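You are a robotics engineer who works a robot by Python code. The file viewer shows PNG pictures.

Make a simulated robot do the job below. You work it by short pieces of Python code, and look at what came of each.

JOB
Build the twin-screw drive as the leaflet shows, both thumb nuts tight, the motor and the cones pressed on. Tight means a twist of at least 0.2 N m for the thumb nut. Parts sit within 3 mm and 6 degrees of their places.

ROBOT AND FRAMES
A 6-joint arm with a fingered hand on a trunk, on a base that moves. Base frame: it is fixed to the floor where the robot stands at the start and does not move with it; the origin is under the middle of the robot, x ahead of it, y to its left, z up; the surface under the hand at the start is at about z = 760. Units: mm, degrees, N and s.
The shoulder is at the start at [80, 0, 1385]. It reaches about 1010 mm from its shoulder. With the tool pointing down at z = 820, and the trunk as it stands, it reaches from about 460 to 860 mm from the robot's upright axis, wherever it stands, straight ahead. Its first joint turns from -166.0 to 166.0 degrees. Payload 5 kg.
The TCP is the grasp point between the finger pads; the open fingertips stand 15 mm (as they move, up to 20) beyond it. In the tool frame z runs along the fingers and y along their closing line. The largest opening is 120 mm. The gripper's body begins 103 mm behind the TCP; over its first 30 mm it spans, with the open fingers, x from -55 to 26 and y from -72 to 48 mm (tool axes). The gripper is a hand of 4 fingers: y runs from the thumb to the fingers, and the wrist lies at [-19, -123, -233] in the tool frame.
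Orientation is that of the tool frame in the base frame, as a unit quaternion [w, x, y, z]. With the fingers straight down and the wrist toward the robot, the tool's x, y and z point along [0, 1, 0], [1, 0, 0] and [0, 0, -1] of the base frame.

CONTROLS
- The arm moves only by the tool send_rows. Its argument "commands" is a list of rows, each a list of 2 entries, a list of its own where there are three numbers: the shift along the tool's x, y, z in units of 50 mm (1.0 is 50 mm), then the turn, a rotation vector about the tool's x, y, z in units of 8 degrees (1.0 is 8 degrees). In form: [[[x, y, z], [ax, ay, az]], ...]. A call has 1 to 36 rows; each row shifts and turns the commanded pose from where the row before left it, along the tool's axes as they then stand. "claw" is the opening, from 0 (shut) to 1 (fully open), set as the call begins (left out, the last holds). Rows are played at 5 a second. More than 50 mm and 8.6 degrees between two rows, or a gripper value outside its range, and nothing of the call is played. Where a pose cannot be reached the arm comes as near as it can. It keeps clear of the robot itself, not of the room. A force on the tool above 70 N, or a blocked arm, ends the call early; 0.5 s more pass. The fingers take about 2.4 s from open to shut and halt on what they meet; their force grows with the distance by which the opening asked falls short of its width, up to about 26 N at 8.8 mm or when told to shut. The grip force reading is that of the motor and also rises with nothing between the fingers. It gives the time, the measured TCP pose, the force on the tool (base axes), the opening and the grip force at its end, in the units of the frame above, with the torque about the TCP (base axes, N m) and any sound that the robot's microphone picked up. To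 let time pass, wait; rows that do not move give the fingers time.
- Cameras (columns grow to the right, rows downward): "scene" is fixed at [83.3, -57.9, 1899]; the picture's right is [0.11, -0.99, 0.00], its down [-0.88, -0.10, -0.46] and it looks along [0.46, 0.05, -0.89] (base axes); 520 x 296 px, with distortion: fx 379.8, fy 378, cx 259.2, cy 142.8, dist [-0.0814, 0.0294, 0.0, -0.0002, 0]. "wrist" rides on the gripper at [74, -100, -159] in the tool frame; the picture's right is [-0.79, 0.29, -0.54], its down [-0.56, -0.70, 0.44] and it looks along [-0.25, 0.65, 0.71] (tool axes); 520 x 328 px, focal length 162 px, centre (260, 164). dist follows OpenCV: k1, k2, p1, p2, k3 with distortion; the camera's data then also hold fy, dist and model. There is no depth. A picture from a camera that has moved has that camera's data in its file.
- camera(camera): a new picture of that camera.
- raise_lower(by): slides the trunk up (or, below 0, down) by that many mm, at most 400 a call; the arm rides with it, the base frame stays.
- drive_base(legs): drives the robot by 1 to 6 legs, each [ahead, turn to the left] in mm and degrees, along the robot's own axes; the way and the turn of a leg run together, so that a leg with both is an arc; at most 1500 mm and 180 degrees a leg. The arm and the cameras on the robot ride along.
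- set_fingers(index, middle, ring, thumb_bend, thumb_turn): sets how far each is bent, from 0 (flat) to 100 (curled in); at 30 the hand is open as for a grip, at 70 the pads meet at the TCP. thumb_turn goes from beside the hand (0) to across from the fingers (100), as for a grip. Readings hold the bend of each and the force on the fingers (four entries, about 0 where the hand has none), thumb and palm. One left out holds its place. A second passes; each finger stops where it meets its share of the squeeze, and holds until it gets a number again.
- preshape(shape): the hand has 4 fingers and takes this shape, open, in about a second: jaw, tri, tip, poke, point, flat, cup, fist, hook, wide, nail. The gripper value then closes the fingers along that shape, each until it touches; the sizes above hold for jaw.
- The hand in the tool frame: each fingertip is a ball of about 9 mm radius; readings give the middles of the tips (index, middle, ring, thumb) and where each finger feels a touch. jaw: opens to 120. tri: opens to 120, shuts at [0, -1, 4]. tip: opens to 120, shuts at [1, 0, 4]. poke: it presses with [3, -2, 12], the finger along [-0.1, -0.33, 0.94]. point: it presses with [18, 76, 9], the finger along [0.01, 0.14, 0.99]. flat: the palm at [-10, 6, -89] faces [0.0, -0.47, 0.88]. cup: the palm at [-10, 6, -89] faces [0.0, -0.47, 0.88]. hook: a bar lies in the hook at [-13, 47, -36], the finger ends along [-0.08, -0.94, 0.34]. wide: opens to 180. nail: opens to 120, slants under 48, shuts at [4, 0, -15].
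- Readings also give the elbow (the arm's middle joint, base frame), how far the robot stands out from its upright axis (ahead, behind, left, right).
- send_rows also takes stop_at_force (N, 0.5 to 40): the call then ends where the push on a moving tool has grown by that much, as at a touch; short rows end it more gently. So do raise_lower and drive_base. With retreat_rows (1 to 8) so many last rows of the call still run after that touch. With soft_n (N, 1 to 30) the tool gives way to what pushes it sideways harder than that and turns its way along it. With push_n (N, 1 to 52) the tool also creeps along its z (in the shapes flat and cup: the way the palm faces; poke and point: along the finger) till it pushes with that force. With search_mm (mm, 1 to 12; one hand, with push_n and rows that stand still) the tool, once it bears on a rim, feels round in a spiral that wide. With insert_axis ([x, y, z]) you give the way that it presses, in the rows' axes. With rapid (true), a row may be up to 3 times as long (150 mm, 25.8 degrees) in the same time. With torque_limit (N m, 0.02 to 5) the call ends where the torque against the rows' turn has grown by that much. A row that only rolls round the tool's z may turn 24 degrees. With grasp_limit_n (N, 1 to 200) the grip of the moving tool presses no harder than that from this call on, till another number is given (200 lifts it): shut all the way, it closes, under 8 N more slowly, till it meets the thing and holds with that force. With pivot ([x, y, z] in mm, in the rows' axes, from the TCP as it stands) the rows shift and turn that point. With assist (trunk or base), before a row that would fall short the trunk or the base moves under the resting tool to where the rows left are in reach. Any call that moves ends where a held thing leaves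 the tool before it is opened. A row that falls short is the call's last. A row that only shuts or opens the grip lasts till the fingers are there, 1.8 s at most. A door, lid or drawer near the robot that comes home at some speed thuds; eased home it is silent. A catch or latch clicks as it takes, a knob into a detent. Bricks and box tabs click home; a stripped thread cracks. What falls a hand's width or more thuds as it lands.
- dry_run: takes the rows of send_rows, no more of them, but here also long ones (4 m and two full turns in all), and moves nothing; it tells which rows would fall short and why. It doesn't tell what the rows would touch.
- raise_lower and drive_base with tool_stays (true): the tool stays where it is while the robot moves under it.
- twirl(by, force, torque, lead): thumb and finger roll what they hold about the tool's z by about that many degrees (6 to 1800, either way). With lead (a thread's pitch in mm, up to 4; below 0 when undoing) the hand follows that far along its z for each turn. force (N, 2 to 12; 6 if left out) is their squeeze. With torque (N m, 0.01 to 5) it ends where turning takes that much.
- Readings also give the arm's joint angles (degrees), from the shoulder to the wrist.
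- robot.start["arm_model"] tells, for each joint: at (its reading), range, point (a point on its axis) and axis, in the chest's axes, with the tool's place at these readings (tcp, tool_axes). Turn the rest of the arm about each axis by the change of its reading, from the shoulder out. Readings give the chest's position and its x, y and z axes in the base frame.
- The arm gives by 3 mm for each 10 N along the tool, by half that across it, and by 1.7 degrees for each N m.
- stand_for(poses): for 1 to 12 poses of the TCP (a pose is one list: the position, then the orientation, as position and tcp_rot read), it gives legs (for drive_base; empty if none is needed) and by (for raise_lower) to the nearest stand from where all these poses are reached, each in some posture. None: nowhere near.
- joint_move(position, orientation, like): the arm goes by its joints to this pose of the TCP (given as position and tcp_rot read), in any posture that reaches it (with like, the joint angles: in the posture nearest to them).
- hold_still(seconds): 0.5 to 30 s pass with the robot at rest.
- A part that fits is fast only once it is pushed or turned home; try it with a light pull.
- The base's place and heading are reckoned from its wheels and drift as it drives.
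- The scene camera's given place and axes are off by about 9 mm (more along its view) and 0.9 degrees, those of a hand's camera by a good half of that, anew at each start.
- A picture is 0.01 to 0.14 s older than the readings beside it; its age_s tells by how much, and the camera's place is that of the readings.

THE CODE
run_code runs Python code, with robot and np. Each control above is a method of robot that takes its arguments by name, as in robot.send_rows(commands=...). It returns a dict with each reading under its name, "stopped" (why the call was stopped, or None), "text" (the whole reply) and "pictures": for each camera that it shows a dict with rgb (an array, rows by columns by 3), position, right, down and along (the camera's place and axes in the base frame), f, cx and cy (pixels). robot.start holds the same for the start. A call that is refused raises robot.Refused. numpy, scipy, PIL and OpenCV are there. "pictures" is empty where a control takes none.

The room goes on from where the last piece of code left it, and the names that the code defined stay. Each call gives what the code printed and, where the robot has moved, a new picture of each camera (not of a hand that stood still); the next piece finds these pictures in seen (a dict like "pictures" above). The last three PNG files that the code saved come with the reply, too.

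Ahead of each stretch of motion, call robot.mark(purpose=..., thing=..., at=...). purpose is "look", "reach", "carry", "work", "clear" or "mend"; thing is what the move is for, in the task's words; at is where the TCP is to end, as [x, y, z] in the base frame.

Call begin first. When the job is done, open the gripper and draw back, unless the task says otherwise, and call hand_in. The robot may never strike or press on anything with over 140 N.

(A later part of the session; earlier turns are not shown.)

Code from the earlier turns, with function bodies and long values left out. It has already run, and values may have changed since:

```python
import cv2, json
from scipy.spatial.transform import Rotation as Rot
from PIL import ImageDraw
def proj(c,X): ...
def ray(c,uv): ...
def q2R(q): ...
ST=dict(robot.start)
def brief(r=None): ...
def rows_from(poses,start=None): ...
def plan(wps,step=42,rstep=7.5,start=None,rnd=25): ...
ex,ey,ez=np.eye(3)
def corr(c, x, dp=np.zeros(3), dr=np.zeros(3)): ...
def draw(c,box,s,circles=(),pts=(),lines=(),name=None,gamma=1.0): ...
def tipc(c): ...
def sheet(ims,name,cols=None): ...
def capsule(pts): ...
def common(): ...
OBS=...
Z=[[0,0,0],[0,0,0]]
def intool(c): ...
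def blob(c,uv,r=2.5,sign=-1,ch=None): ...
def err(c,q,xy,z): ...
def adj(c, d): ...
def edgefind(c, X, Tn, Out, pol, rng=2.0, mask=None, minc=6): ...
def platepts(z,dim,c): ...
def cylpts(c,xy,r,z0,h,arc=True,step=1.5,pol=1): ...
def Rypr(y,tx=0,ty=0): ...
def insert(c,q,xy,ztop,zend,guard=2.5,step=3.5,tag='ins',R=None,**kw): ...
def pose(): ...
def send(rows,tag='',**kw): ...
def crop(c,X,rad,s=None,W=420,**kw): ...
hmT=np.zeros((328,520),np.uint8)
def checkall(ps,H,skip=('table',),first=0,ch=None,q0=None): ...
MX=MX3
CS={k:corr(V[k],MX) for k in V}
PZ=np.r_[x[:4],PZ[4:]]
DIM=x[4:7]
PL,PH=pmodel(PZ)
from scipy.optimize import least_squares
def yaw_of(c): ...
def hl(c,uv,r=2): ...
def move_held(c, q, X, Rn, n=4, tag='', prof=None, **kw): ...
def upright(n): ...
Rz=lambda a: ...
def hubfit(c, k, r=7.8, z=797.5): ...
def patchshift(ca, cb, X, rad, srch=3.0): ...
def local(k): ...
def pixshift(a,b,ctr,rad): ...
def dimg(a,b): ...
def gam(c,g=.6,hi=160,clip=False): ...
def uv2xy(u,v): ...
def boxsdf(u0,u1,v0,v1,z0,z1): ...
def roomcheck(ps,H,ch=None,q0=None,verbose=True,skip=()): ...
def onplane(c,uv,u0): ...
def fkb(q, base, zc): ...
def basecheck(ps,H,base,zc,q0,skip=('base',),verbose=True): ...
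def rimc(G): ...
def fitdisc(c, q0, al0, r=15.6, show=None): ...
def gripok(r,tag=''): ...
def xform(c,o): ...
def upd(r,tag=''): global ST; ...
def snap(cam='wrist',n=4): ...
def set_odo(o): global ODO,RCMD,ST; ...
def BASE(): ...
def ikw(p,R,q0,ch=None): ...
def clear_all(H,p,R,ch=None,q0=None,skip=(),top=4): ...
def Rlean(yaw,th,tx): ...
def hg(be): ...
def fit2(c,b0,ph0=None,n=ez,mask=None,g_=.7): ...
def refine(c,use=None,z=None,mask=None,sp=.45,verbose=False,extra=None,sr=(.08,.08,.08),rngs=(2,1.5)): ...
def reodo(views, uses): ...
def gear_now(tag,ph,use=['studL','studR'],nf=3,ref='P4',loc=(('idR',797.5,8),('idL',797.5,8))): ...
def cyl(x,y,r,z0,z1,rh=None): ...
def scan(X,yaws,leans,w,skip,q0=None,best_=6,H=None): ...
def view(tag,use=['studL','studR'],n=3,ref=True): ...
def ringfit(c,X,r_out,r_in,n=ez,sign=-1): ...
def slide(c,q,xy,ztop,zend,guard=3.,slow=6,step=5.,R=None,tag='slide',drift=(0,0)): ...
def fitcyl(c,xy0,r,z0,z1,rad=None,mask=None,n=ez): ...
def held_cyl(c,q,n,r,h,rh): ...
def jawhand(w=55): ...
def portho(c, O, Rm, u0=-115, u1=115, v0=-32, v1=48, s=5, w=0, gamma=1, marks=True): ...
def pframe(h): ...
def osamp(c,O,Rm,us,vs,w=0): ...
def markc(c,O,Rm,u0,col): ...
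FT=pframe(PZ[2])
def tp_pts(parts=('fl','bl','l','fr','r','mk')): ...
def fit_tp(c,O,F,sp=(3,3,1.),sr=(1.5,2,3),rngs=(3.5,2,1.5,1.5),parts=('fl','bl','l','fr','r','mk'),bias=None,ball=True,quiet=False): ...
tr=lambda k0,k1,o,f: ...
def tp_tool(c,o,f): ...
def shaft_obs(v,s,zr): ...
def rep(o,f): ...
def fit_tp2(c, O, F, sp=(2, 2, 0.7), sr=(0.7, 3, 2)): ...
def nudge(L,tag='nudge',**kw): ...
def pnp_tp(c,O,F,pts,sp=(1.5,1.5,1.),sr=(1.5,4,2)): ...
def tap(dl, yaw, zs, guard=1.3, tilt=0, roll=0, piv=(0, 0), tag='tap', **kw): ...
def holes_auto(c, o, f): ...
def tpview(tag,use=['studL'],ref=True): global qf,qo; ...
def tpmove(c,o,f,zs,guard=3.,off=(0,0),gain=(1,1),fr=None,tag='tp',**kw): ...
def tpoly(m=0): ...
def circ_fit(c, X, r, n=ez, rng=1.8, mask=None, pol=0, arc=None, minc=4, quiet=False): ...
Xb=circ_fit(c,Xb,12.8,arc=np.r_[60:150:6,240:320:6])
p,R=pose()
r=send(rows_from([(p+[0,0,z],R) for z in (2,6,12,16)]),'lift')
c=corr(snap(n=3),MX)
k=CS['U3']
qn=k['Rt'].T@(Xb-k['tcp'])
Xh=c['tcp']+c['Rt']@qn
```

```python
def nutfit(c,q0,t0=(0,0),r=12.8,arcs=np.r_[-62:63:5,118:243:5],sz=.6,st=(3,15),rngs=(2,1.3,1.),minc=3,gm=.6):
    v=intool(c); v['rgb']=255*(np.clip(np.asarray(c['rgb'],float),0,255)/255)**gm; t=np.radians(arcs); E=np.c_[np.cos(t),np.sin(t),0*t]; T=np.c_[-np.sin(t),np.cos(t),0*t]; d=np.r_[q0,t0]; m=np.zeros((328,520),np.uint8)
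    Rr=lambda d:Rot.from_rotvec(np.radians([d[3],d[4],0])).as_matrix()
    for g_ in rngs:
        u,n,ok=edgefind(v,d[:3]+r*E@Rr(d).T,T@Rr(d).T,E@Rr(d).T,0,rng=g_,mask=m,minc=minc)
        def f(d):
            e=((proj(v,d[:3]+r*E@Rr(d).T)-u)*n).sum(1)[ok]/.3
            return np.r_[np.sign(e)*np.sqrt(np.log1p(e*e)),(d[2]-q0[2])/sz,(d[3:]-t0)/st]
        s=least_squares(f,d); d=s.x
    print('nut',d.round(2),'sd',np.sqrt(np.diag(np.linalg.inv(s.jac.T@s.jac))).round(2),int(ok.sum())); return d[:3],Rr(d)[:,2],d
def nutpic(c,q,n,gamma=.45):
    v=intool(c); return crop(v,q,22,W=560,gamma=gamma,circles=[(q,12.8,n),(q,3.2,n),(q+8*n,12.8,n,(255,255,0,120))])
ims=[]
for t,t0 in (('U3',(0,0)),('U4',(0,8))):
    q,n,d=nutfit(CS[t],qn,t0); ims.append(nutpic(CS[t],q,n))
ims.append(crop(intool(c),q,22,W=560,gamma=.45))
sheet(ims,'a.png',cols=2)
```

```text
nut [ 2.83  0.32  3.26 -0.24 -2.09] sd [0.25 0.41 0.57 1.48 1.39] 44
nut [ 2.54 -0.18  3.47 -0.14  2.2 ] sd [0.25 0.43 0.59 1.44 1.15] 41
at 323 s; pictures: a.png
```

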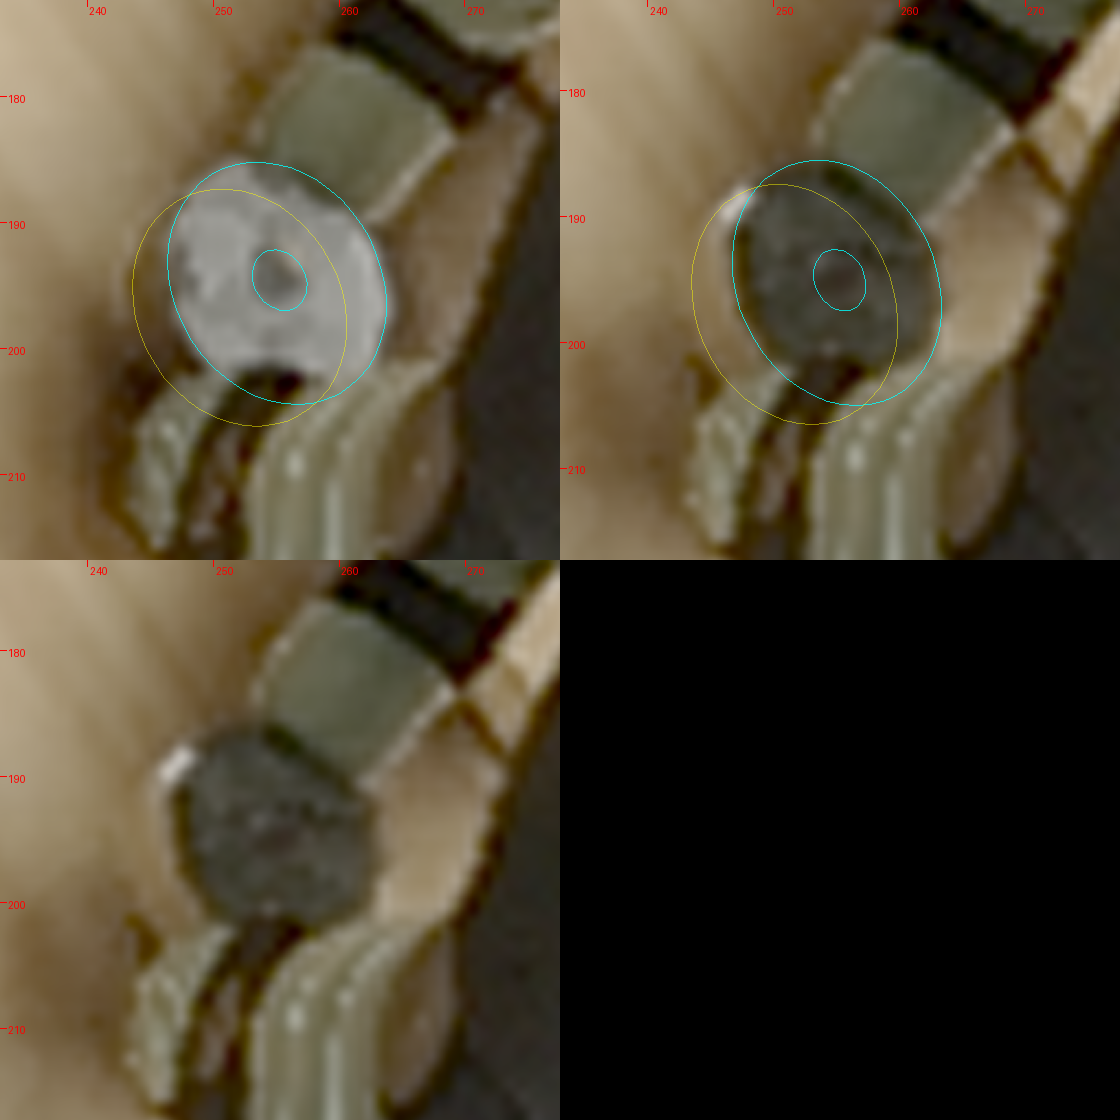

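```python
def tiphand(w=26):
    d=(w-26)/2
    H=capsule([((-.4,-23-d,3.3),9),((1,-38-.9*d,-20),11),((2,-50-.5*d,-66),14),((0,-45,-110),20)])
    H+=capsule([((2,19+d,4.5),9),((3,29+.9*d,-11),9.5),((5,42+.5*d,-36),10),((8,40,-83),12)])
    H+=[np.array([0,-26-d,11.5,3.]),np.array([2,22+d,12.,3.])]  # the nails
    return np.array(H+common()+capsule([((14,20,-95),15),((12,-30,-110),17),((10,-60,-140),19)]))
del OBS['nut1']; OBS['studR']=(*PL['studR'],3,815); OBS['studL']=(*PL['studL'],3,815)
qn=np.array([2.6,0,3.4]); qb=qn+[0,0,11.8]
p,R=pose(); d0=c['tcp']-p
pt=np.r_[PL['studR'],821.5]-R@qb
wps=[(np.array([600,275,832.]),R),(np.array([535,238,842.]),R),(pt,R)]
ps=plan(wps,24,7,rnd=20); checkall(ps,tiphand(26))
r=send(rows_from(ps),'carry'); print(r['finger forces'],r['touch'])
c=corr(snap(n=3),MX); CS['U5']=c; print(c['tcp'])
draw(c,(60,20,360,300),3.6,gamma=.7,circles=[((*PL[k],z),3) for k,z in (('studL',815),('studR',815),('shL',874),('shR',874))],lines=[[np.r_[v,804.5] for v in tpoly()+tpoly()[:1]]],name='a.png')
```

```text
ik 0.0 j6 90 n 9 tp:30 tp:36 tp:33 tp:23 tp:20 studR:21 studR:11 studR:14 studR:14
t 325.4 p [484.7  240.76 837.9 ] ypr [ 9.9 -0.2 -0.1] F [-0.1, 0.9, -0.8] M [0.01, -0.01, -0.02] w 19.8 gf 9.9 stop None
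[8.8, 0.0, 0.0, 0.1, 8.8, 0.0] [[1.3, 12.7, 4.9], None, None, [0.1, -11.8, 3.8]]
[485.43120694 241.15208949 837.969645  ]
at 325 s; pictures: scene, wrist, a.png
```

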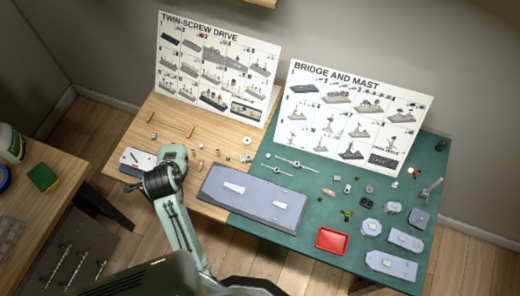

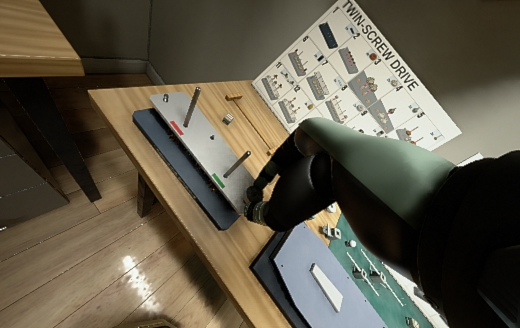

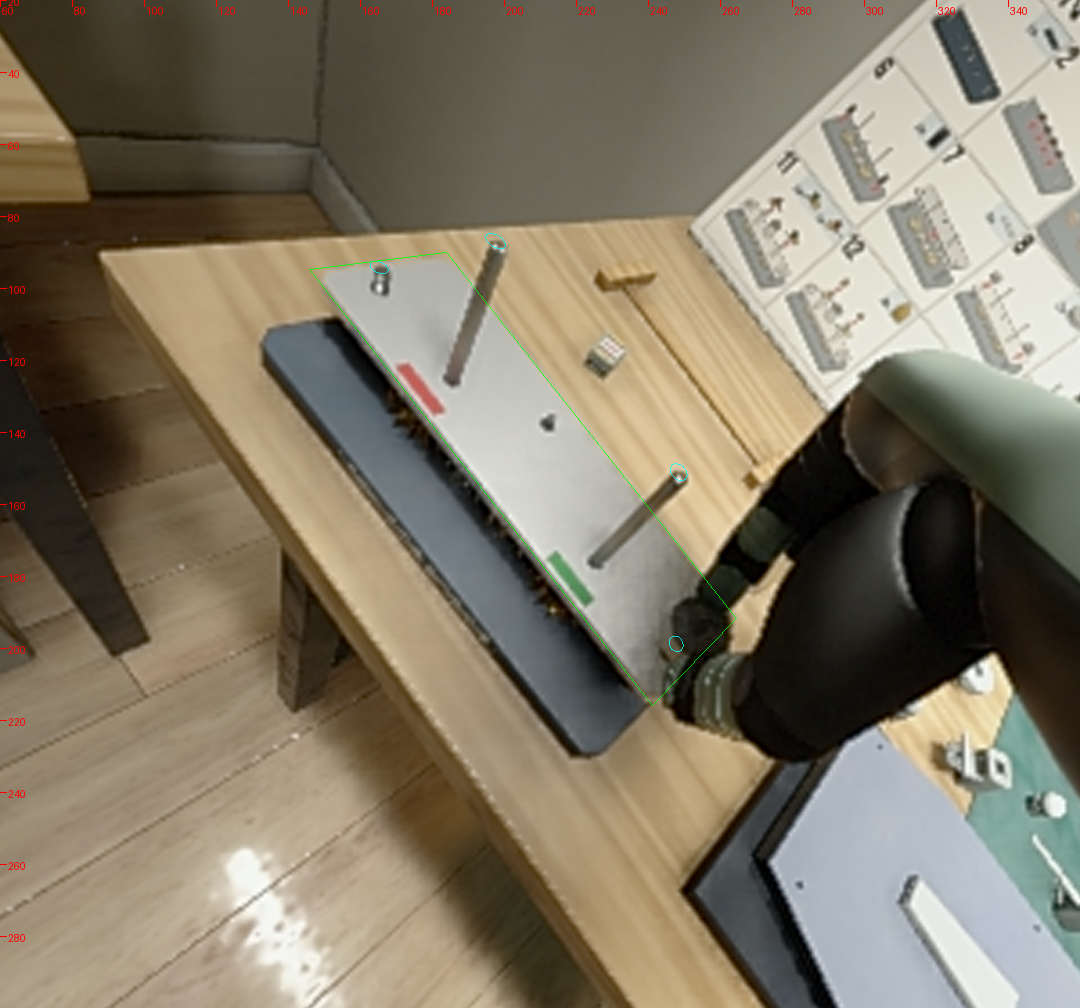

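```python
TPO=np.r_[PZ[:2],804.6]; TPF=Rot.from_rotvec(FT[:,0]*np.radians(1.6)).as_matrix()@FT; print(TPF[:,1])
def asm_pts(c,top=True,studs=()):
    M=list(platepts(PZ,DIM,c)); u=proj(c,M[0])
    cor=np.array([TPO+TPF@[a,b,w] for a in (-106,106) for b in (-20,42) for w in (0,-6)]+[np.r_[PZ[:2],z]+FT@[a,b,0] for a in (-68,68) for b in (-22,22) for z in (777,790)])
    hull=cv2.convexHull(proj(c,cor).astype(np.float32)); keep=np.array([cv2.pointPolygonTest(hull,(float(a),float(b)),True)<-1.5 for a,b in u])
    M=[m[keep] for m in M]; W=[np.ones(keep.sum())]; parts=[M]
    if top:
        X=[];T=[];O=[]
        for s in np.arange(-96,97,4.): X+=[(s,40,0),(s,-18,0)]; T+=[(1,0,0)]*2; O+=[(0,1,0),(0,-1,0)]
        for s in np.arange(-11,34,3.): X+=[(104,s,0),(-104,s,0)]; T+=[(0,1,0)]*2; O+=[(1,0,0),(-1,0,0)]
        X,T,O=[np.array(a,float)@TPF.T for a in (X,T,O)]; X+=TPO; v=c['position']-X; fa=(v*O).sum(1)/np.linalg.norm(v,axis=1)
        kp=fa<.03   # only edges with no side face in view
        parts.append([X[kp],T[kp],O[kp],np.zeros(kp.sum())]); W.append(np.full(kp.sum(),.6))
        X=[];T=[];O=[]
        for u0 in (46,-46):
            for s in np.arange(-9,9.1,2): X+=[(u0+s,-10.7,0),(u0+s,-16,0)]; T+=[(1,0,0)]*2; O+=[(0,1,0),(0,-1,0)]
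            for s in (-14.3,-12.4): X+=[(u0+11.8,s,0),(u0-11.8,s,0)]; T+=[(0,1,0)]*2; O+=[(1,0,0),(-1,0,0)]
        X,T,O=[np.array(a,float)@TPF.T for a in (X,T,O)]; parts.append([X+TPO,T,O,np.ones(len(X))]); W.append(np.full(len(X),.6))
    for k in studs:
        q=cylpts(c,np.array(PL[k]),3,807,7,arc=False,step=1.,pol=0); parts.append(list(q)); W.append(np.ones(len(q[0])))
    return [np.concatenate(p) for p in zip(*parts)],np.concatenate(W)
def refine2(c,mask=None,sp=np.array([1.,1.,.5]),sr=(.08,.08,.4),rngs=(2.5,1.8,1.3),pic=None,**kw):
    mask=hmT if mask is None else mask; d=np.zeros(6)
    for rng in rngs:
        vv=adj(c,d); M,W=asm_pts(vv,**kw); u,n,ok=edgefind(vv,*M,rng=rng,mask=mask)
        def f(d):
            e=((proj(adj(c,d),M[0])-u)*n).sum(1)[ok]/.4
            return np.r_[W[ok]*np.sign(e)*np.sqrt(np.log1p(e*e)),d[:3]/sp,d[3:]/np.array(sr)]
        s=least_squares(f,d); d=s.x
    print('refine2',d.round(2),int(ok.sum()),'med px',round(float(np.median(np.abs(s.fun)))*.4,2),'sd',np.sqrt(np.diag(np.linalg.inv(s.jac.T@s.jac)))[:3].round(2))
    o=adj(c,d); o['d']=d
    if pic:
        lo,hi=np.floor(u[ok].min(0))-8,np.ceil(u[ok].max(0))+8; sc=1000/max(hi-lo); I=draw(o,(*lo,*hi),sc,gamma=.7); dd=ImageDraw.Draw(I)
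        for a,b in zip(u[ok],proj(o,M[0])[ok]):
            x,y=(a-lo)*sc; dd.ellipse([x-1,y-1,x+1,y+1],fill=(255,0,0)); x,y=(b-lo)*sc; dd.point((x,y),fill=(0,255,255))
        I.save(pic)
    return o
c0=CS['U5']; k1=refine2(c0,top=False); k2=refine2(c0,studs=['studL'],pic='a.png'); c=k2
q,n,d=nutfit(c,qn,(0,3)); nutpic(c,q,n).save('b.png')
print('bottom of nut vs stud',(c['tcp']+c['Rt']@(q+11.8*n)-np.r_[PL['studR'],815]).round(2))
```

```text
[ 0.97478577 -0.221389   -0.02792164]
refine2 [-0.36  1.84  0.26  0.04 -0.    0.05] 61 med px 0.06 sd [0.22 0.23 0.34]
refine2 [-0.29  1.75 -0.17  0.03  0.    0.02] 169 med px 0.07 sd [0.2  0.19 0.28]
nut [ 3.38  1.72  3.5  -4.21  3.33] sd [0.28 0.4  0.59 1.71 1.22] 42
bottom of nut vs stud [1.43 3.4  7.55]
at 325 s; pictures: a.png, b.png
```

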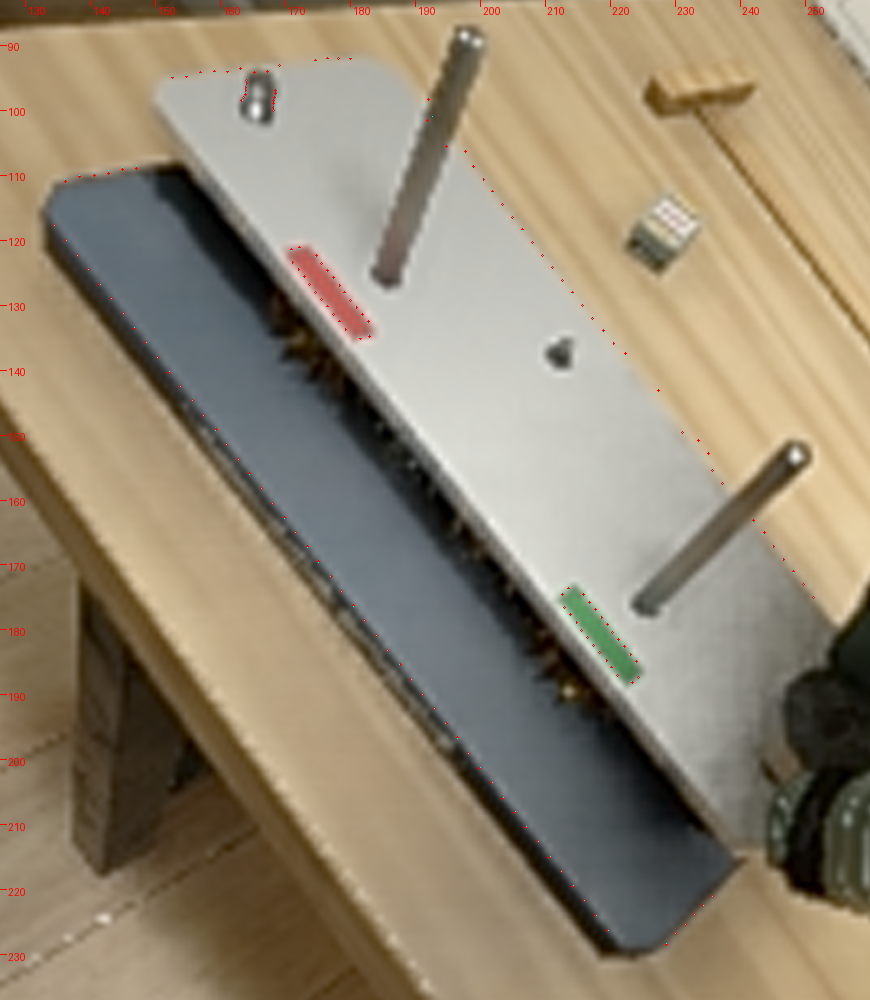

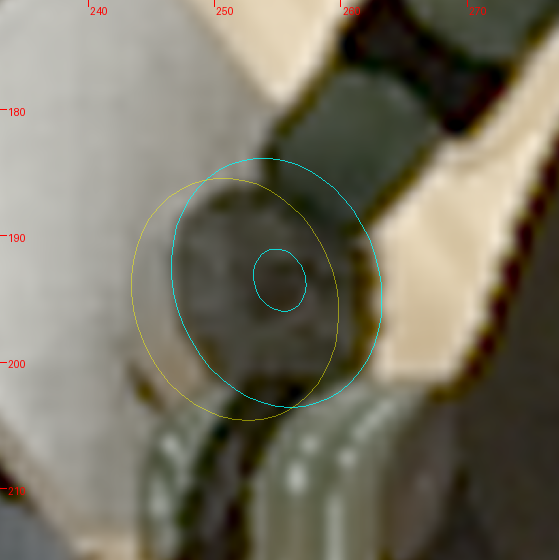

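```python
c16=snap(n=24); print(np.asarray(c16['rgb']).dtype)
def stretch(c,box,lo,hi,s=24,ch=None):
    g=np.asarray(c['rgb'],float); g=np.clip((g-lo)/(hi-lo),0,1)*255
    return draw(dict(intool(c),rgb=g),box,s,gamma=.8)
box=(240,181,268,209)
sheet([stretch(CS['U3'],box,0,120,20),stretch(CS['U4'],box,0,45,20),stretch(c16,box,0,45,20),stretch(c16,box,0,160,20)],'a.png',cols=2)
print(np.asarray(c16['rgb'],float).mean(2)[184:205,243:266].round().astype(int))
```

```text
float64
[[ 90  83  79  81  82  76  62  70  58  68  25   2   8   8   8   8   8   7
    7   7  10  12   7]
 [ 88  80  75  77  75  75  64  68  46  47  23   3   5   7   7   7   7   6
    7   7  10   7  12]
 [ 87  79  75  80  79  77  49  21  10  11   4   3   4   4   4   5   6   7
    7   8   5  10  64]
 [ 86  78  81  89  83  48  14   4   6   7   4   4   3   1   2   4   6   8
    9   6   7  59 146]
 [ 82  75  79  78  38  17  14  13   9  10  12  14   5   3   2   2   4   6
    6   8  54 130 180]
 [ 74  79  77  63  23  16  16  14  10  10  12  13  12   8   5   3   3   3
    4  42 129 167 172]
 [ 72  69  61  54  19  23  22  19  11   9  11  11  12   8   6   5   5   4
   17  51 121 149 159]
 [ 74  63  59  34  13  15  19  19  13  10  10  11  13   9   6   7   6   4
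    4  34  98 139 151]
 [ 69  59  62  35  13  15  16  21   9   9   8   5   4   4   2   9   8   8
    5  26  96 139 145]
 [ 64  59  63  39  15  17  16  17  10   7   7   5   5   6   4   4   4   5
    3  14  77 136 136]
 [ 60  58  62  45  17  18  19  19  13   9   5   4   4   4  12   5   6   7
    4  24  96 137 130]
 [ 57  56  59  47  17  20  21  18  12   7   4   4   4   7  13   8   8   9
    4  30 107 132 125]
 [ 60  56  57  53  18  13  13  13  13  11   6   7   9  13  10  10  10  12
    7  17  75 116 121]
 [ 53  54  55  57  21  15  14  15  13  12  12  12  12   8   6  12  12  14
    8  14  68 125 119]
 [ 47  54  54  55  40  16   7   9  12  13  10   9   9   9   7   7   6  13
    8  38 124 122 115]
 [ 46  55  52  50  50  32   8   9  12  12   7   9   8   8   7   7   6   7
    7  44 135 122 117]
 [ 24  42  49  47  50  52  14   8  12  11   7  10   7   8   9   8   5   4
   12  61 134 125 122]
 [ 25  15  50  49  47  48  28  15  12   4   2   3   2   1   3   4   9  19
   37  49  81  64  62]
 [ 40   9  23  49  47  33  39  44  15   1   2   3   1   0   5  14  42  65
   67  49  49  60  50]
 [ 61  37  17  36  34  44  49  23   2   1   3   2   0   9  39  50  52  56
   41  48  86  53  34]
 [ 60  56  38  27  43  34  47  10   1   3   3   1   8  31  38  46  48  36
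   43  85  54  33  16]]
at 325 s; pictures: a.png
```

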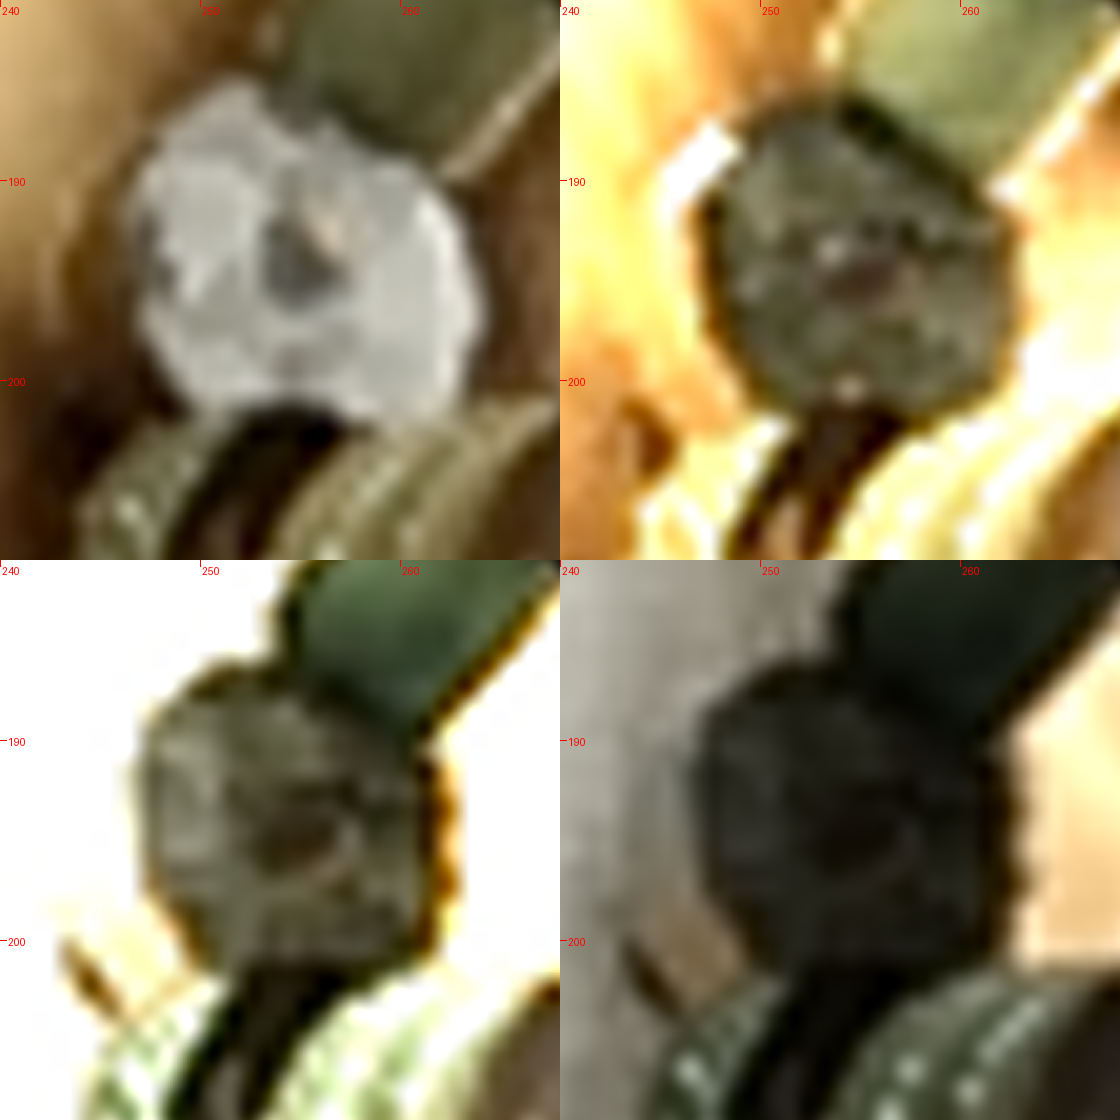

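```python
vt=intool(c)
def bpt(uv,z): 
    d=ray(vt,np.array(uv,float)); return vt['position']+d*(z-vt['position'][2])/d[2]
for uv,z in (((255.05,194.75),3.8),((255.4,194.5),3.3)): print(bpt(uv,z).round(2))
qn=bpt((255.1,194.7),3.8); qb=qn+[.15,0,11.8]
print(err(c,qb,PL['studR'],815))
robot.mark(purpose='carry',thing='thumb nut',at=[485,241,828])
r=insert(c,qb,PL['studR'],815,809,guard=2.5,step=2.)
c=refine2(corr(snap(n=6),MX),studs=['studL']); CS['U6']=c
print('bottom of nut vs stud top',(c['tcp']+c['Rt']@qb-np.r_[PL['studR'],815]).round(2))
sheet([stretch(c16,box,0,70,20),stretch(c,box,0,70,20)],'a.png')
```

```text
[2.84 0.19 3.8 ]
[2.71 0.47 3.3 ]
[ 0.63593354 -1.89946676 -7.18519783]
offset [ 0.64 -1.9  -7.19]
t 327.4 p [487.09 241.4  825.9 ] ypr [ 9.9 -0.2 -0. ] F [0.4, -0.6, -1.7] M [0.02, -0.04, 0.0] w 19.5 gf 9.7 stop stopped in row 6: the force on the tool changed by as much as was asked; the commanded pose now lies on the row's line, as far along as the tool got
[[1.3, 12.9, 5.2], None, None, [-0.4, -12.7, 2.1]] [9.3, 0.1, 0.0, 0.1, 8.8, 0.0]
refine2 [-0.92  1.07 -0.5   0.01 -0.    0.08] 166 med px 0.09 sd [0.21 0.19 0.29]
bottom of nut vs stud top [ 0.2   0.77 -5.9 ]
at 327 s; pictures: scene, wrist, a.png
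```

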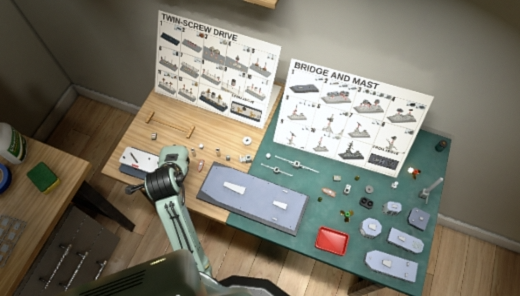

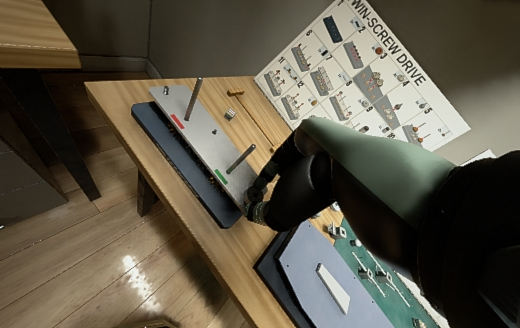

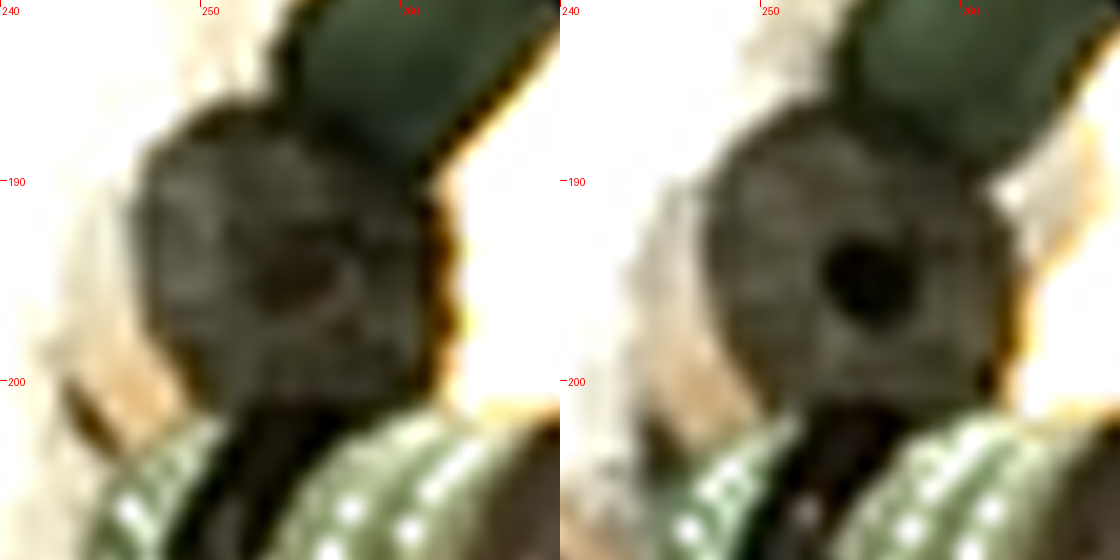

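```python
robot.mark(purpose='work',thing='thumb nut',at=[486,242,821])
hole0=bpt((255.4,194.9),3.8)
r=upd(robot.twirl(by=360,force=8,torque=.3,lead=2.5),'twirl'); brief(r); print(r['text'])
c=refine2(corr(snap(n=6),MX),studs=['studL']); CS['U7']=c; print(c['tcp'],CS['U6']['tcp'])
ims=[crop(v,(*PL['studR'],818),24,W=560,gamma=.5,circles=[((*PL['studR'],z),12.8,None,col) for z,col in ((821,(0,255,255,150)),(816.2,(255,255,0,150)))]) for v in (CS['U6'],c)]
sheet(ims,'a.png')
```

```text
t 346.0 p [485.99 241.58 822.9 ] ypr [ 9.9 -0.2 -0. ] F [0.3, 0.1, -0.5] M [0.0, 0.04, 0.03] w 24.3 gf 0.0 stop None
time: 346.0
position: [488.8, 235.7, 822.9]
tcp_rot: [0.001, 0.649, 0.761, 0.001]
ft_force: [0.3, 0.1, -0.5]
moment: [0.0, 0.04, 0.03]
grip_width: 24.3
finger_force: 0.0
shape: tip
bend: [60.0, 96.0, 98.0, 63.0, 100.0]
finger forces: [0.1, 0.0, 0.0, 0.0, 0.1, 0.0]
fingertips: [[5.9, 22.9, 5.4], [-11.1, -3.7, -60.5], [-33.7, -7.6, -69.7], [-4.6, -22.8, 3.1]]
joint angles: [1.6, -0.4, 0.0, 123.3, -11.4, -87.3, 15.7]
elbow: [98.4, 51.6, 901.8]
trunk travel left (down, up): [-590.0, 250.0]
robot x, y, heading: [-6.8, 0.9, 29.5]
stands out: [602.0, 296.0, 338.0, 338.0]
chest position: [-2.8, -2.9, 1311.4]
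chest axes: [[0.8698, 0.4934, 0.0], [-0.4934, 0.8698, 0.0], [0.0, 0.0, 1.0]]
fingers rolled: 362.0
strokes: 9
refine2 [-0.32  1.02 -0.46  0.02 -0.01 -0.07] 164 med px 0.1 sd [0.21 0.19 0.29]
[485.37360504 242.48087566 822.37007574] [486.01018525 241.75335082 824.70766173]
at 346 s; pictures: scene, wrist, a.png
```

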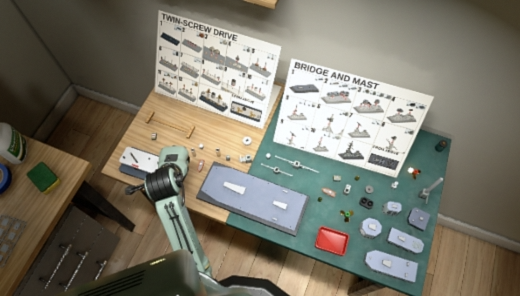

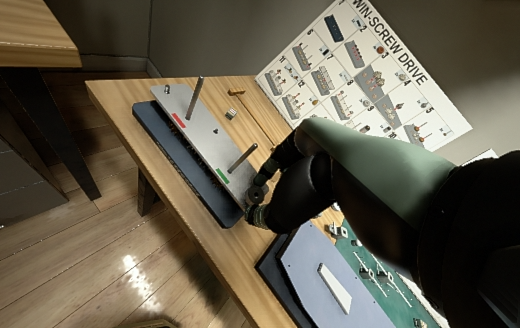

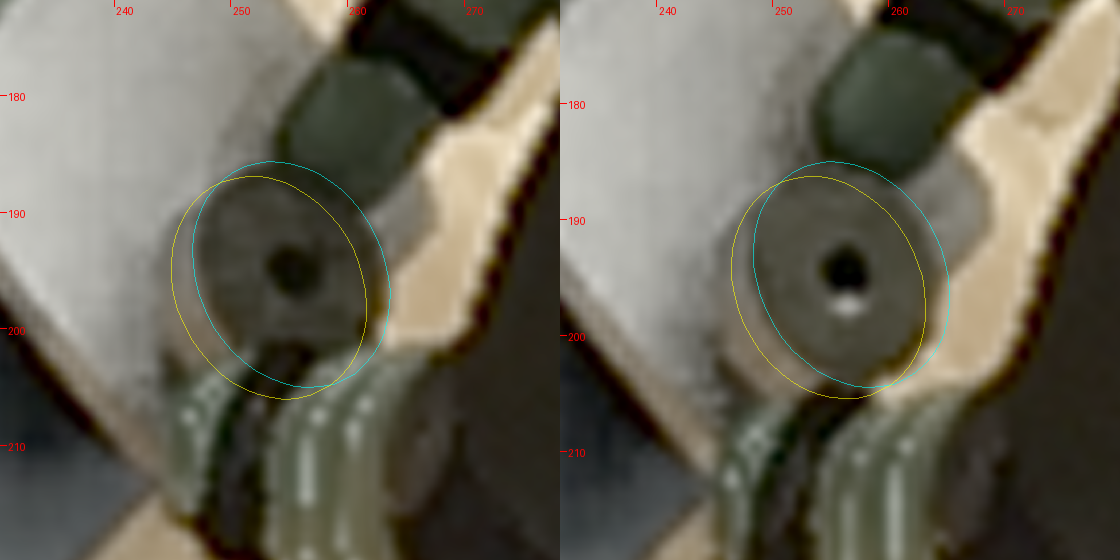

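```python
def nutz(c,xy,z0,r=12.75,gm=1.,arc=None):
    v=dict(c); v['rgb']=255*(np.clip(np.asarray(c['rgb'],float),0,255)/255)**gm
    t=np.radians(np.arange(0,360,5.) if arc is None else arc); E=np.c_[np.cos(t),np.sin(t),0*t]@c['Rt'].T*[1,1,0]; T=np.cross(ez,E); d=np.array([0,0,z0,r]); m=np.zeros((328,520),np.uint8)
    for g_ in (1.6,1.2,1.):
        u,n,ok=edgefind(v,np.r_[xy+d[:2],d[2]]+d[3]*E,T,E,1,rng=g_,mask=m,minc=4)
        def f(d):
            e=((proj(c,np.r_[xy+d[:2],d[2]]+d[3]*E)-u)*n).sum(1)[ok]/.3
            return np.r_[np.sign(e)*np.sqrt(np.log1p(e*e)),d[:2]/.15,(d[3]-r)/.5]
        s=least_squares(f,d); d=s.x
    print('nut',d.round(2),int(ok.sum())); return d[2]
arc=np.r_[-62:63:5,118:243:5]
for t in ('U6','U7'):
    v=CS[t]; nutz(v,np.array(PL['studR']),819,arc=arc); nutz(v,np.array(PL['studR']),819,arc=arc,gm=.6)
    uv=blob(v,proj(v,np.r_[PL['studR'],819]),r=2.2,sign=-1); zs=np.arange(810,826,.1); e=np.linalg.norm(proj(v,np.c_[np.tile(PL['studR'],(len(zs),1)),zs])-uv,axis=1); print(t,uv,zs[e.argmin()],e.min())
```

```text
nut [  0.02   0.05 821.23  12.56] 42
nut [  0.06   0.12 821.16  12.38] 44
U6 [255.18764336 195.01500688] 820.6000000000024 0.20877580457047318
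nut [  0.12   0.26 819.82  12.58] 44
nut [  0.14   0.31 819.76  12.47] 44
U7 [256.22873928 194.33559667] 819.8000000000022 0.5696453369940891
at 346 s; pictures: none, as the robot has not moved
```

```python
r=upd(robot.twirl(by=1200,force=8,torque=.3,lead=1.0),'twirl'); brief(r); print(r['text'])
c=refine2(corr(snap(n=6),MX),studs=['studL']); CS['U8']=c; print(c['tcp'])
nutz(c,np.array(PL['studR']),816.5,arc=arc)
ims=[crop(v,(*PL['studR'],818),24,W=560,gamma=.5,circles=[((*PL['studR'],z),12.8,None,col) for z,col in ((821,(0,255,255,150)),(816.2,(255,255,0,150)))]) for v in (CS['U7'],c)]
sheet(ims,'a.png')
```

```text
t 409.6 p [482.86 236.34 820.5 ] ypr [-30.4  -1.3  -0.3] F [-0.3, 0.0, 3.8] M [0.02, -0.08, -0.01] w 27.3 gf 0.1 stop None
time: 409.6
position: [485.6, 230.5, 820.5]
tcp_rot: [0.011, 0.871, 0.491, 0.003]
ft_force: [-0.3, 0.0, 3.8]
mean force: [-1.54, -1.45, 3.14]
moment: [0.02, -0.08, -0.01]
grip_width: 27.3
finger_force: 0.1
shape: tip
bend: [62.0, 100.0, 100.0, 62.0, 100.0]
finger forces: [3.5, 0.1, 0.0, 0.0, 0.0, 0.0]
fingertips: [[1.5, 20.5, 3.9], [-11.3, -1.8, -69.4], [-32.2, -4.6, -77.9], [-2.5, -22.1, 3.4]]
touch: [[4.9, 22.6, 15.5], -, -, -]
joint angles: [-9.7, 5.3, 0.0, 115.5, -36.9, -103.2, 55.8]
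elbow: [125.9, 85.6, 909.2]
trunk travel left (down, up): [-590.0, 250.0]
robot x, y, heading: [-6.8, 1.0, 29.5]
stands out: [587.0, 296.0, 338.0, 338.0]
chest position: [-3.2, -3.0, 1311.4]
chest axes: [[0.8698, 0.4934, 0.0004], [-0.4934, 0.8698, -0.0001], [-0.0004, -0.0001, 1.0]]
fingers rolled: 827.0
strokes: 20
refine2 [ 0.37  0.91 -0.66 -0.02  0.06  0.12] 172 med px 0.16 sd [0.16 0.14 0.3 ]
[482.99800389 237.64016136 818.94944683]
nut [ -0.11  -0.06 817.54  12.47] 50
at 410 s; pictures: scene, wrist, a.png
```

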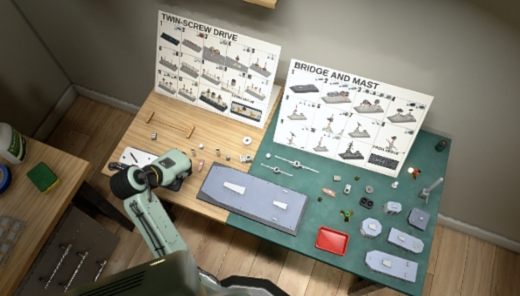

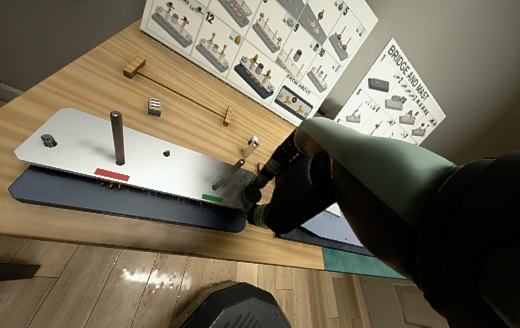

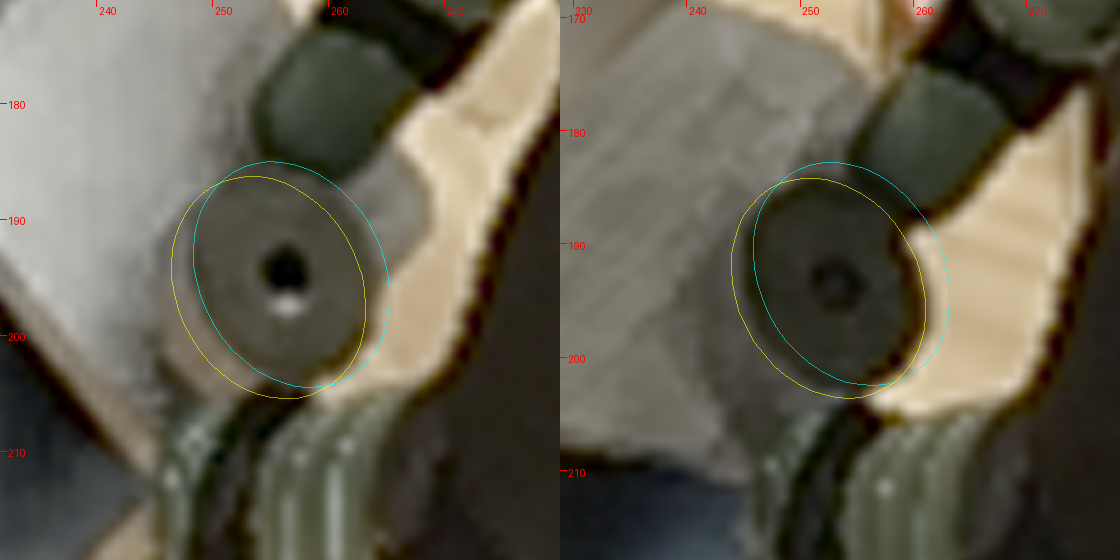

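```python
print({k:v for k,v in r.items() if k not in('text','pictures','odo','chest axes')})
RCMD=q2R(ST['tcp_rot']); 
def around(c,axis_xy,ztcp,yaws,q=np.array([1.,-.6,0]),lift=None):
    # poses with the tool point q on a vertical axis
    pm,Rm=pose(); off=pm-c['tcp']; out=[]
    for i,y in enumerate(yaws):
        R=Rypr(y); out.append((np.r_[axis_xy,ztcp+(lift[i] if lift else 0)]-R@q+off,R))
    return out
ps=around(c,PL['studR'],820.6,[-30,-24,-16,-8,0,8,15,20],lift=[2.5,2.5,2.5,2.5,2.5,2,1,0])
ps[0]=((ps[0][0]+pose()[0]+[0,0,2.5])/2,ps[0][1])
checkall(ps,tiphand(36),skip=('tp','studR'))
r=send(rows_from(ps),'recentre',claw=36/120); print(r['finger forces'],r['touch'],r['fingertips'])
c=refine2(corr(snap(n=4),MX),studs=['studL']); CS['U9']=c; print(c['tcp'],'axis in tool',c['Rt'].T@(np.r_[PL['studR'],817]-c['tcp']))
nutz(c,np.array(PL['studR']),817,arc=arc)
crop(c,(*PL['studR'],818),28,W=700,gamma=.5,circles=[((*PL['studR'],817),12.8)]+tipc(c),name='a.png')
```

```text
{'stopped': None, 'time': 409.6, 'position': [482.86, 236.34, 820.5], 'tcp_rot': [np.float64(0.01097956070397568), np.float64(0.867608723492265), np.float64(0.4971167706658814), np.float64(0.0030770910931681187)], 'ft_force': [-0.3, 0.0, 3.8], 'mean force': [-1.54, -1.45, 3.14], 'moment': [0.02, -0.08, -0.01], 'grip_width': 27.3, 'finger_force': 0.1, 'shape': 'tip', 'bend': [62.0, 100.0, 100.0, 62.0, 100.0], 'finger forces': [3.5, 0.1, 0.0, 0.0, 0.0, 0.0], 'fingertips': [[1.5, 20.5, 3.9], [-11.3, -1.8, -69.4], [-32.2, -4.6, -77.9], [-2.5, -22.1, 3.4]], 'touch': [[4.9, 22.6, 15.5], None, None, None], 'joint angles': [-9.7, 5.3, 0.0, 115.5, -36.9, -103.2, 55.8], 'elbow': [125.9, 85.6, 909.2], 'trunk travel left (down, up)': [-590.0, 250.0], 'robot x, y, heading': [np.float64(-6.3), np.float64(-0.0),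 np.float64(30.3)], 'stands out': [587.0, 296.0, 338.0, 338.0], 'chest position': [-2.6, -4.0, 1311.4], 'fingers rolled': 827.0, 'strokes': 20}
ik 0.0 j6 104 n 8 sp2:18 sp2:18 sp2:18 sp2:18 sp2:18 sp2:17 sp2:17 sp2:16
t 411.8 p [486.59 241.99 821.3 ] ypr [20.2 -0.1 -0.2] F [0.2, -1.5, 1.4] M [-0.07, -0.06, -0.04] w 34.9 gf 0.1 stop None
Traceback (most recent call last):
  File "code252", line 12, in <module>
    r=send(rows_from(ps),'recentre',claw=36/120); print(r['finger forces'],r['touch'],r['fingertips'])
                                                                           ~^^^^^^^^^
KeyError: 'touch'
at 412 s; pictures: scene, wrist
```

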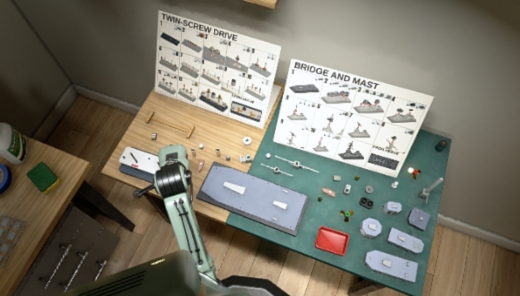

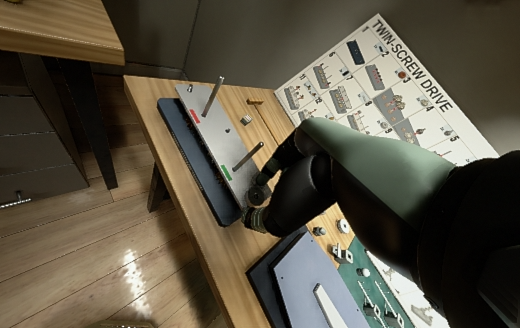

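```python
print(ST['finger forces'],ST['fingertips'])
c=refine2(corr(snap(n=4),MX),studs=['studL']); CS['U9']=c; print(c['tcp'],'axis in tool',c['Rt'].T@(np.r_[PL['studR'],817]-c['tcp']))
nutz(c,np.array(PL['studR']),817,arc=arc)
crop(c,(*PL['studR'],818),28,W=700,gamma=.5,circles=[((*PL['studR'],817),12.8)]+tipc(c),name='a.png')
```

```text
[0.1, 0.0, 0.0, 0.0, 0.1, 0.0] [[1.0, 26.8, 4.7], [-11.0, -3.9, -56.0], [-32.6, -8.3, -65.3], [0.0, -28.6, 2.8]]
refine2 [-0.13  1.53 -0.1   0.03  0.04  0.12] 162 med px 0.13 sd [0.22 0.21 0.32]
[486.60702612 243.701978   821.33563834] axis in tool [ 0.52213543 -0.80133279  4.33531422]
nut [  0.02   0.07 817.88  12.63] 50
at 412 s; pictures: a.png
```

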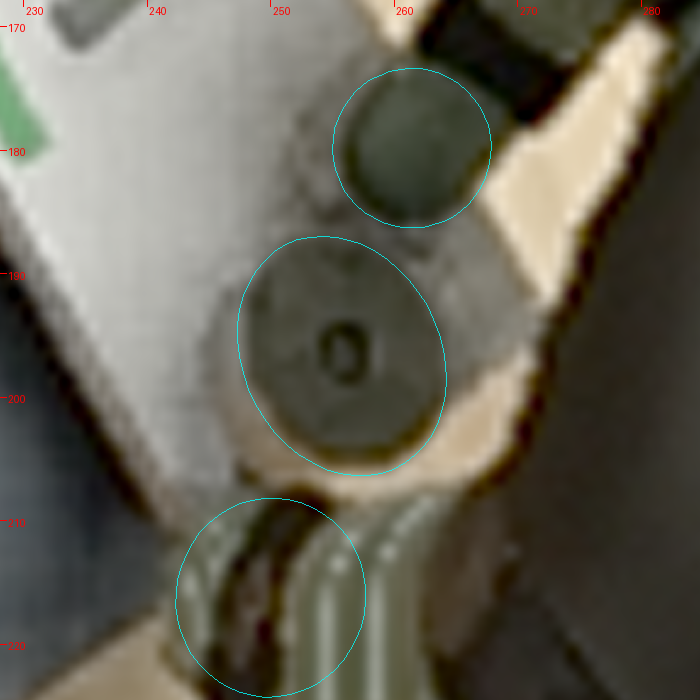

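```python
def wrist_turn(c,xy,deg,n,tl=.3,tag='turn',**kw):
    pm,Rm=pose(); a=np.r_[xy,0]-c['tcp']*[1,1,0]; ps=[]
    for i in range(n):
        dR=Rz(-deg*(i+1)/n); ps.append((pm+a-dR@a,dR@Rm))
    r=send(rows_from(ps),tag,torque_limit=tl,**kw); print(r['finger forces'],r.get('touch')); return r
p,R=pose()
r=send(rows_from([(p+[0,0,-.6],R)])+[Z],'pinch',claw=8/120,grasp_limit_n=18); print(r['finger forces'],r.get('touch'))
CS['U10']=corr(snap(n=4),MX)
r=wrist_turn(c,PL['studR'],52,13); print(r['text'])
c=refine2(corr(snap(n=4),MX),studs=['studL']); CS['U11']=c; print(c['tcp'])
sheet([stretch(CS[t],(238,178,272,212),0,90,16) for t in ('U10','U11')],'a.png')
```

```text
t 414.0 p [486.89 241.49 821.2 ] ypr [20.  -0.1 -0.2] F [1.9, -1.7, 2.2] M [0.05, -0.12, -0.07] w 19.6 gf 18.2 stop None
[21.8, 0.0, 0.1, 0.0, 16.9, 0.1] [[2.7, 13.1, 7.0], None, None, [0.5, -14.5, 3.2]]
t 418.2 p [485.22 239.87 821.5 ] ypr [-31.5  -0.4  -0.2] F [-0.5, -1.4, 1.0] M [-0.03, -0.07, 0.16] w 18.3 gf 18.3 stop None
[17.3, 0.0, 0.1, 0.0, 16.9, 0.1] [[1.3, 12.4, 5.6], None, None, [3.7, -13.4, 3.1]]
time: 418.2
position: [488.0, 234.0, 821.5]
tcp_rot: [0.004, 0.876, 0.483, 0.0]
ft_force: [-0.5, -1.4, 1.0]
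moment: [-0.03, -0.07, 0.16]
grip_width: 18.3
finger_force: 18.3
shape: tip
bend: [63.0, 100.0, 100.0, 63.0, 100.0]
finger forces: [17.3, 0.0, 0.1, 0.0, 16.9, 0.1]
fingertips: [[2.6, 17.3, 5.1], [-9.9, -2.9, -70.6], [-32.6, -5.1, -78.5], [2.9, -21.3, 4.0]]
touch: [[1.3, 12.4, 5.6], -, -, [3.7, -13.4, 3.1]]
joint angles: [-9.5, 6.5, 0.0, 114.8, -36.5, -104.5, 56.6]
elbow: [133.3, 90.2, 907.5]
joints allow a turn about the tool's z of: [20.0, -140.0]
trunk travel left (down, up): [-590.0, 250.0]
robot x, y, heading: [-6.8, 1.0, 29.5]
stands out: [591.0, 296.0, 338.0, 338.0]
chest position: [-2.9, -3.2, 1311.3]
chest axes: [[0.8698, 0.4935, 0.0003], [-0.4935, 0.8698, 0.0002], [-0.0001, -0.0003, 1.0]]
refine2 [ 0.26  0.69 -0.26 -0.    0.05  0.09] 173 med px 0.16 sd [0.16 0.14 0.29]
[485.4276461  241.16660025 820.70253532]
at 418 s; pictures: scene, wrist, a.png
```

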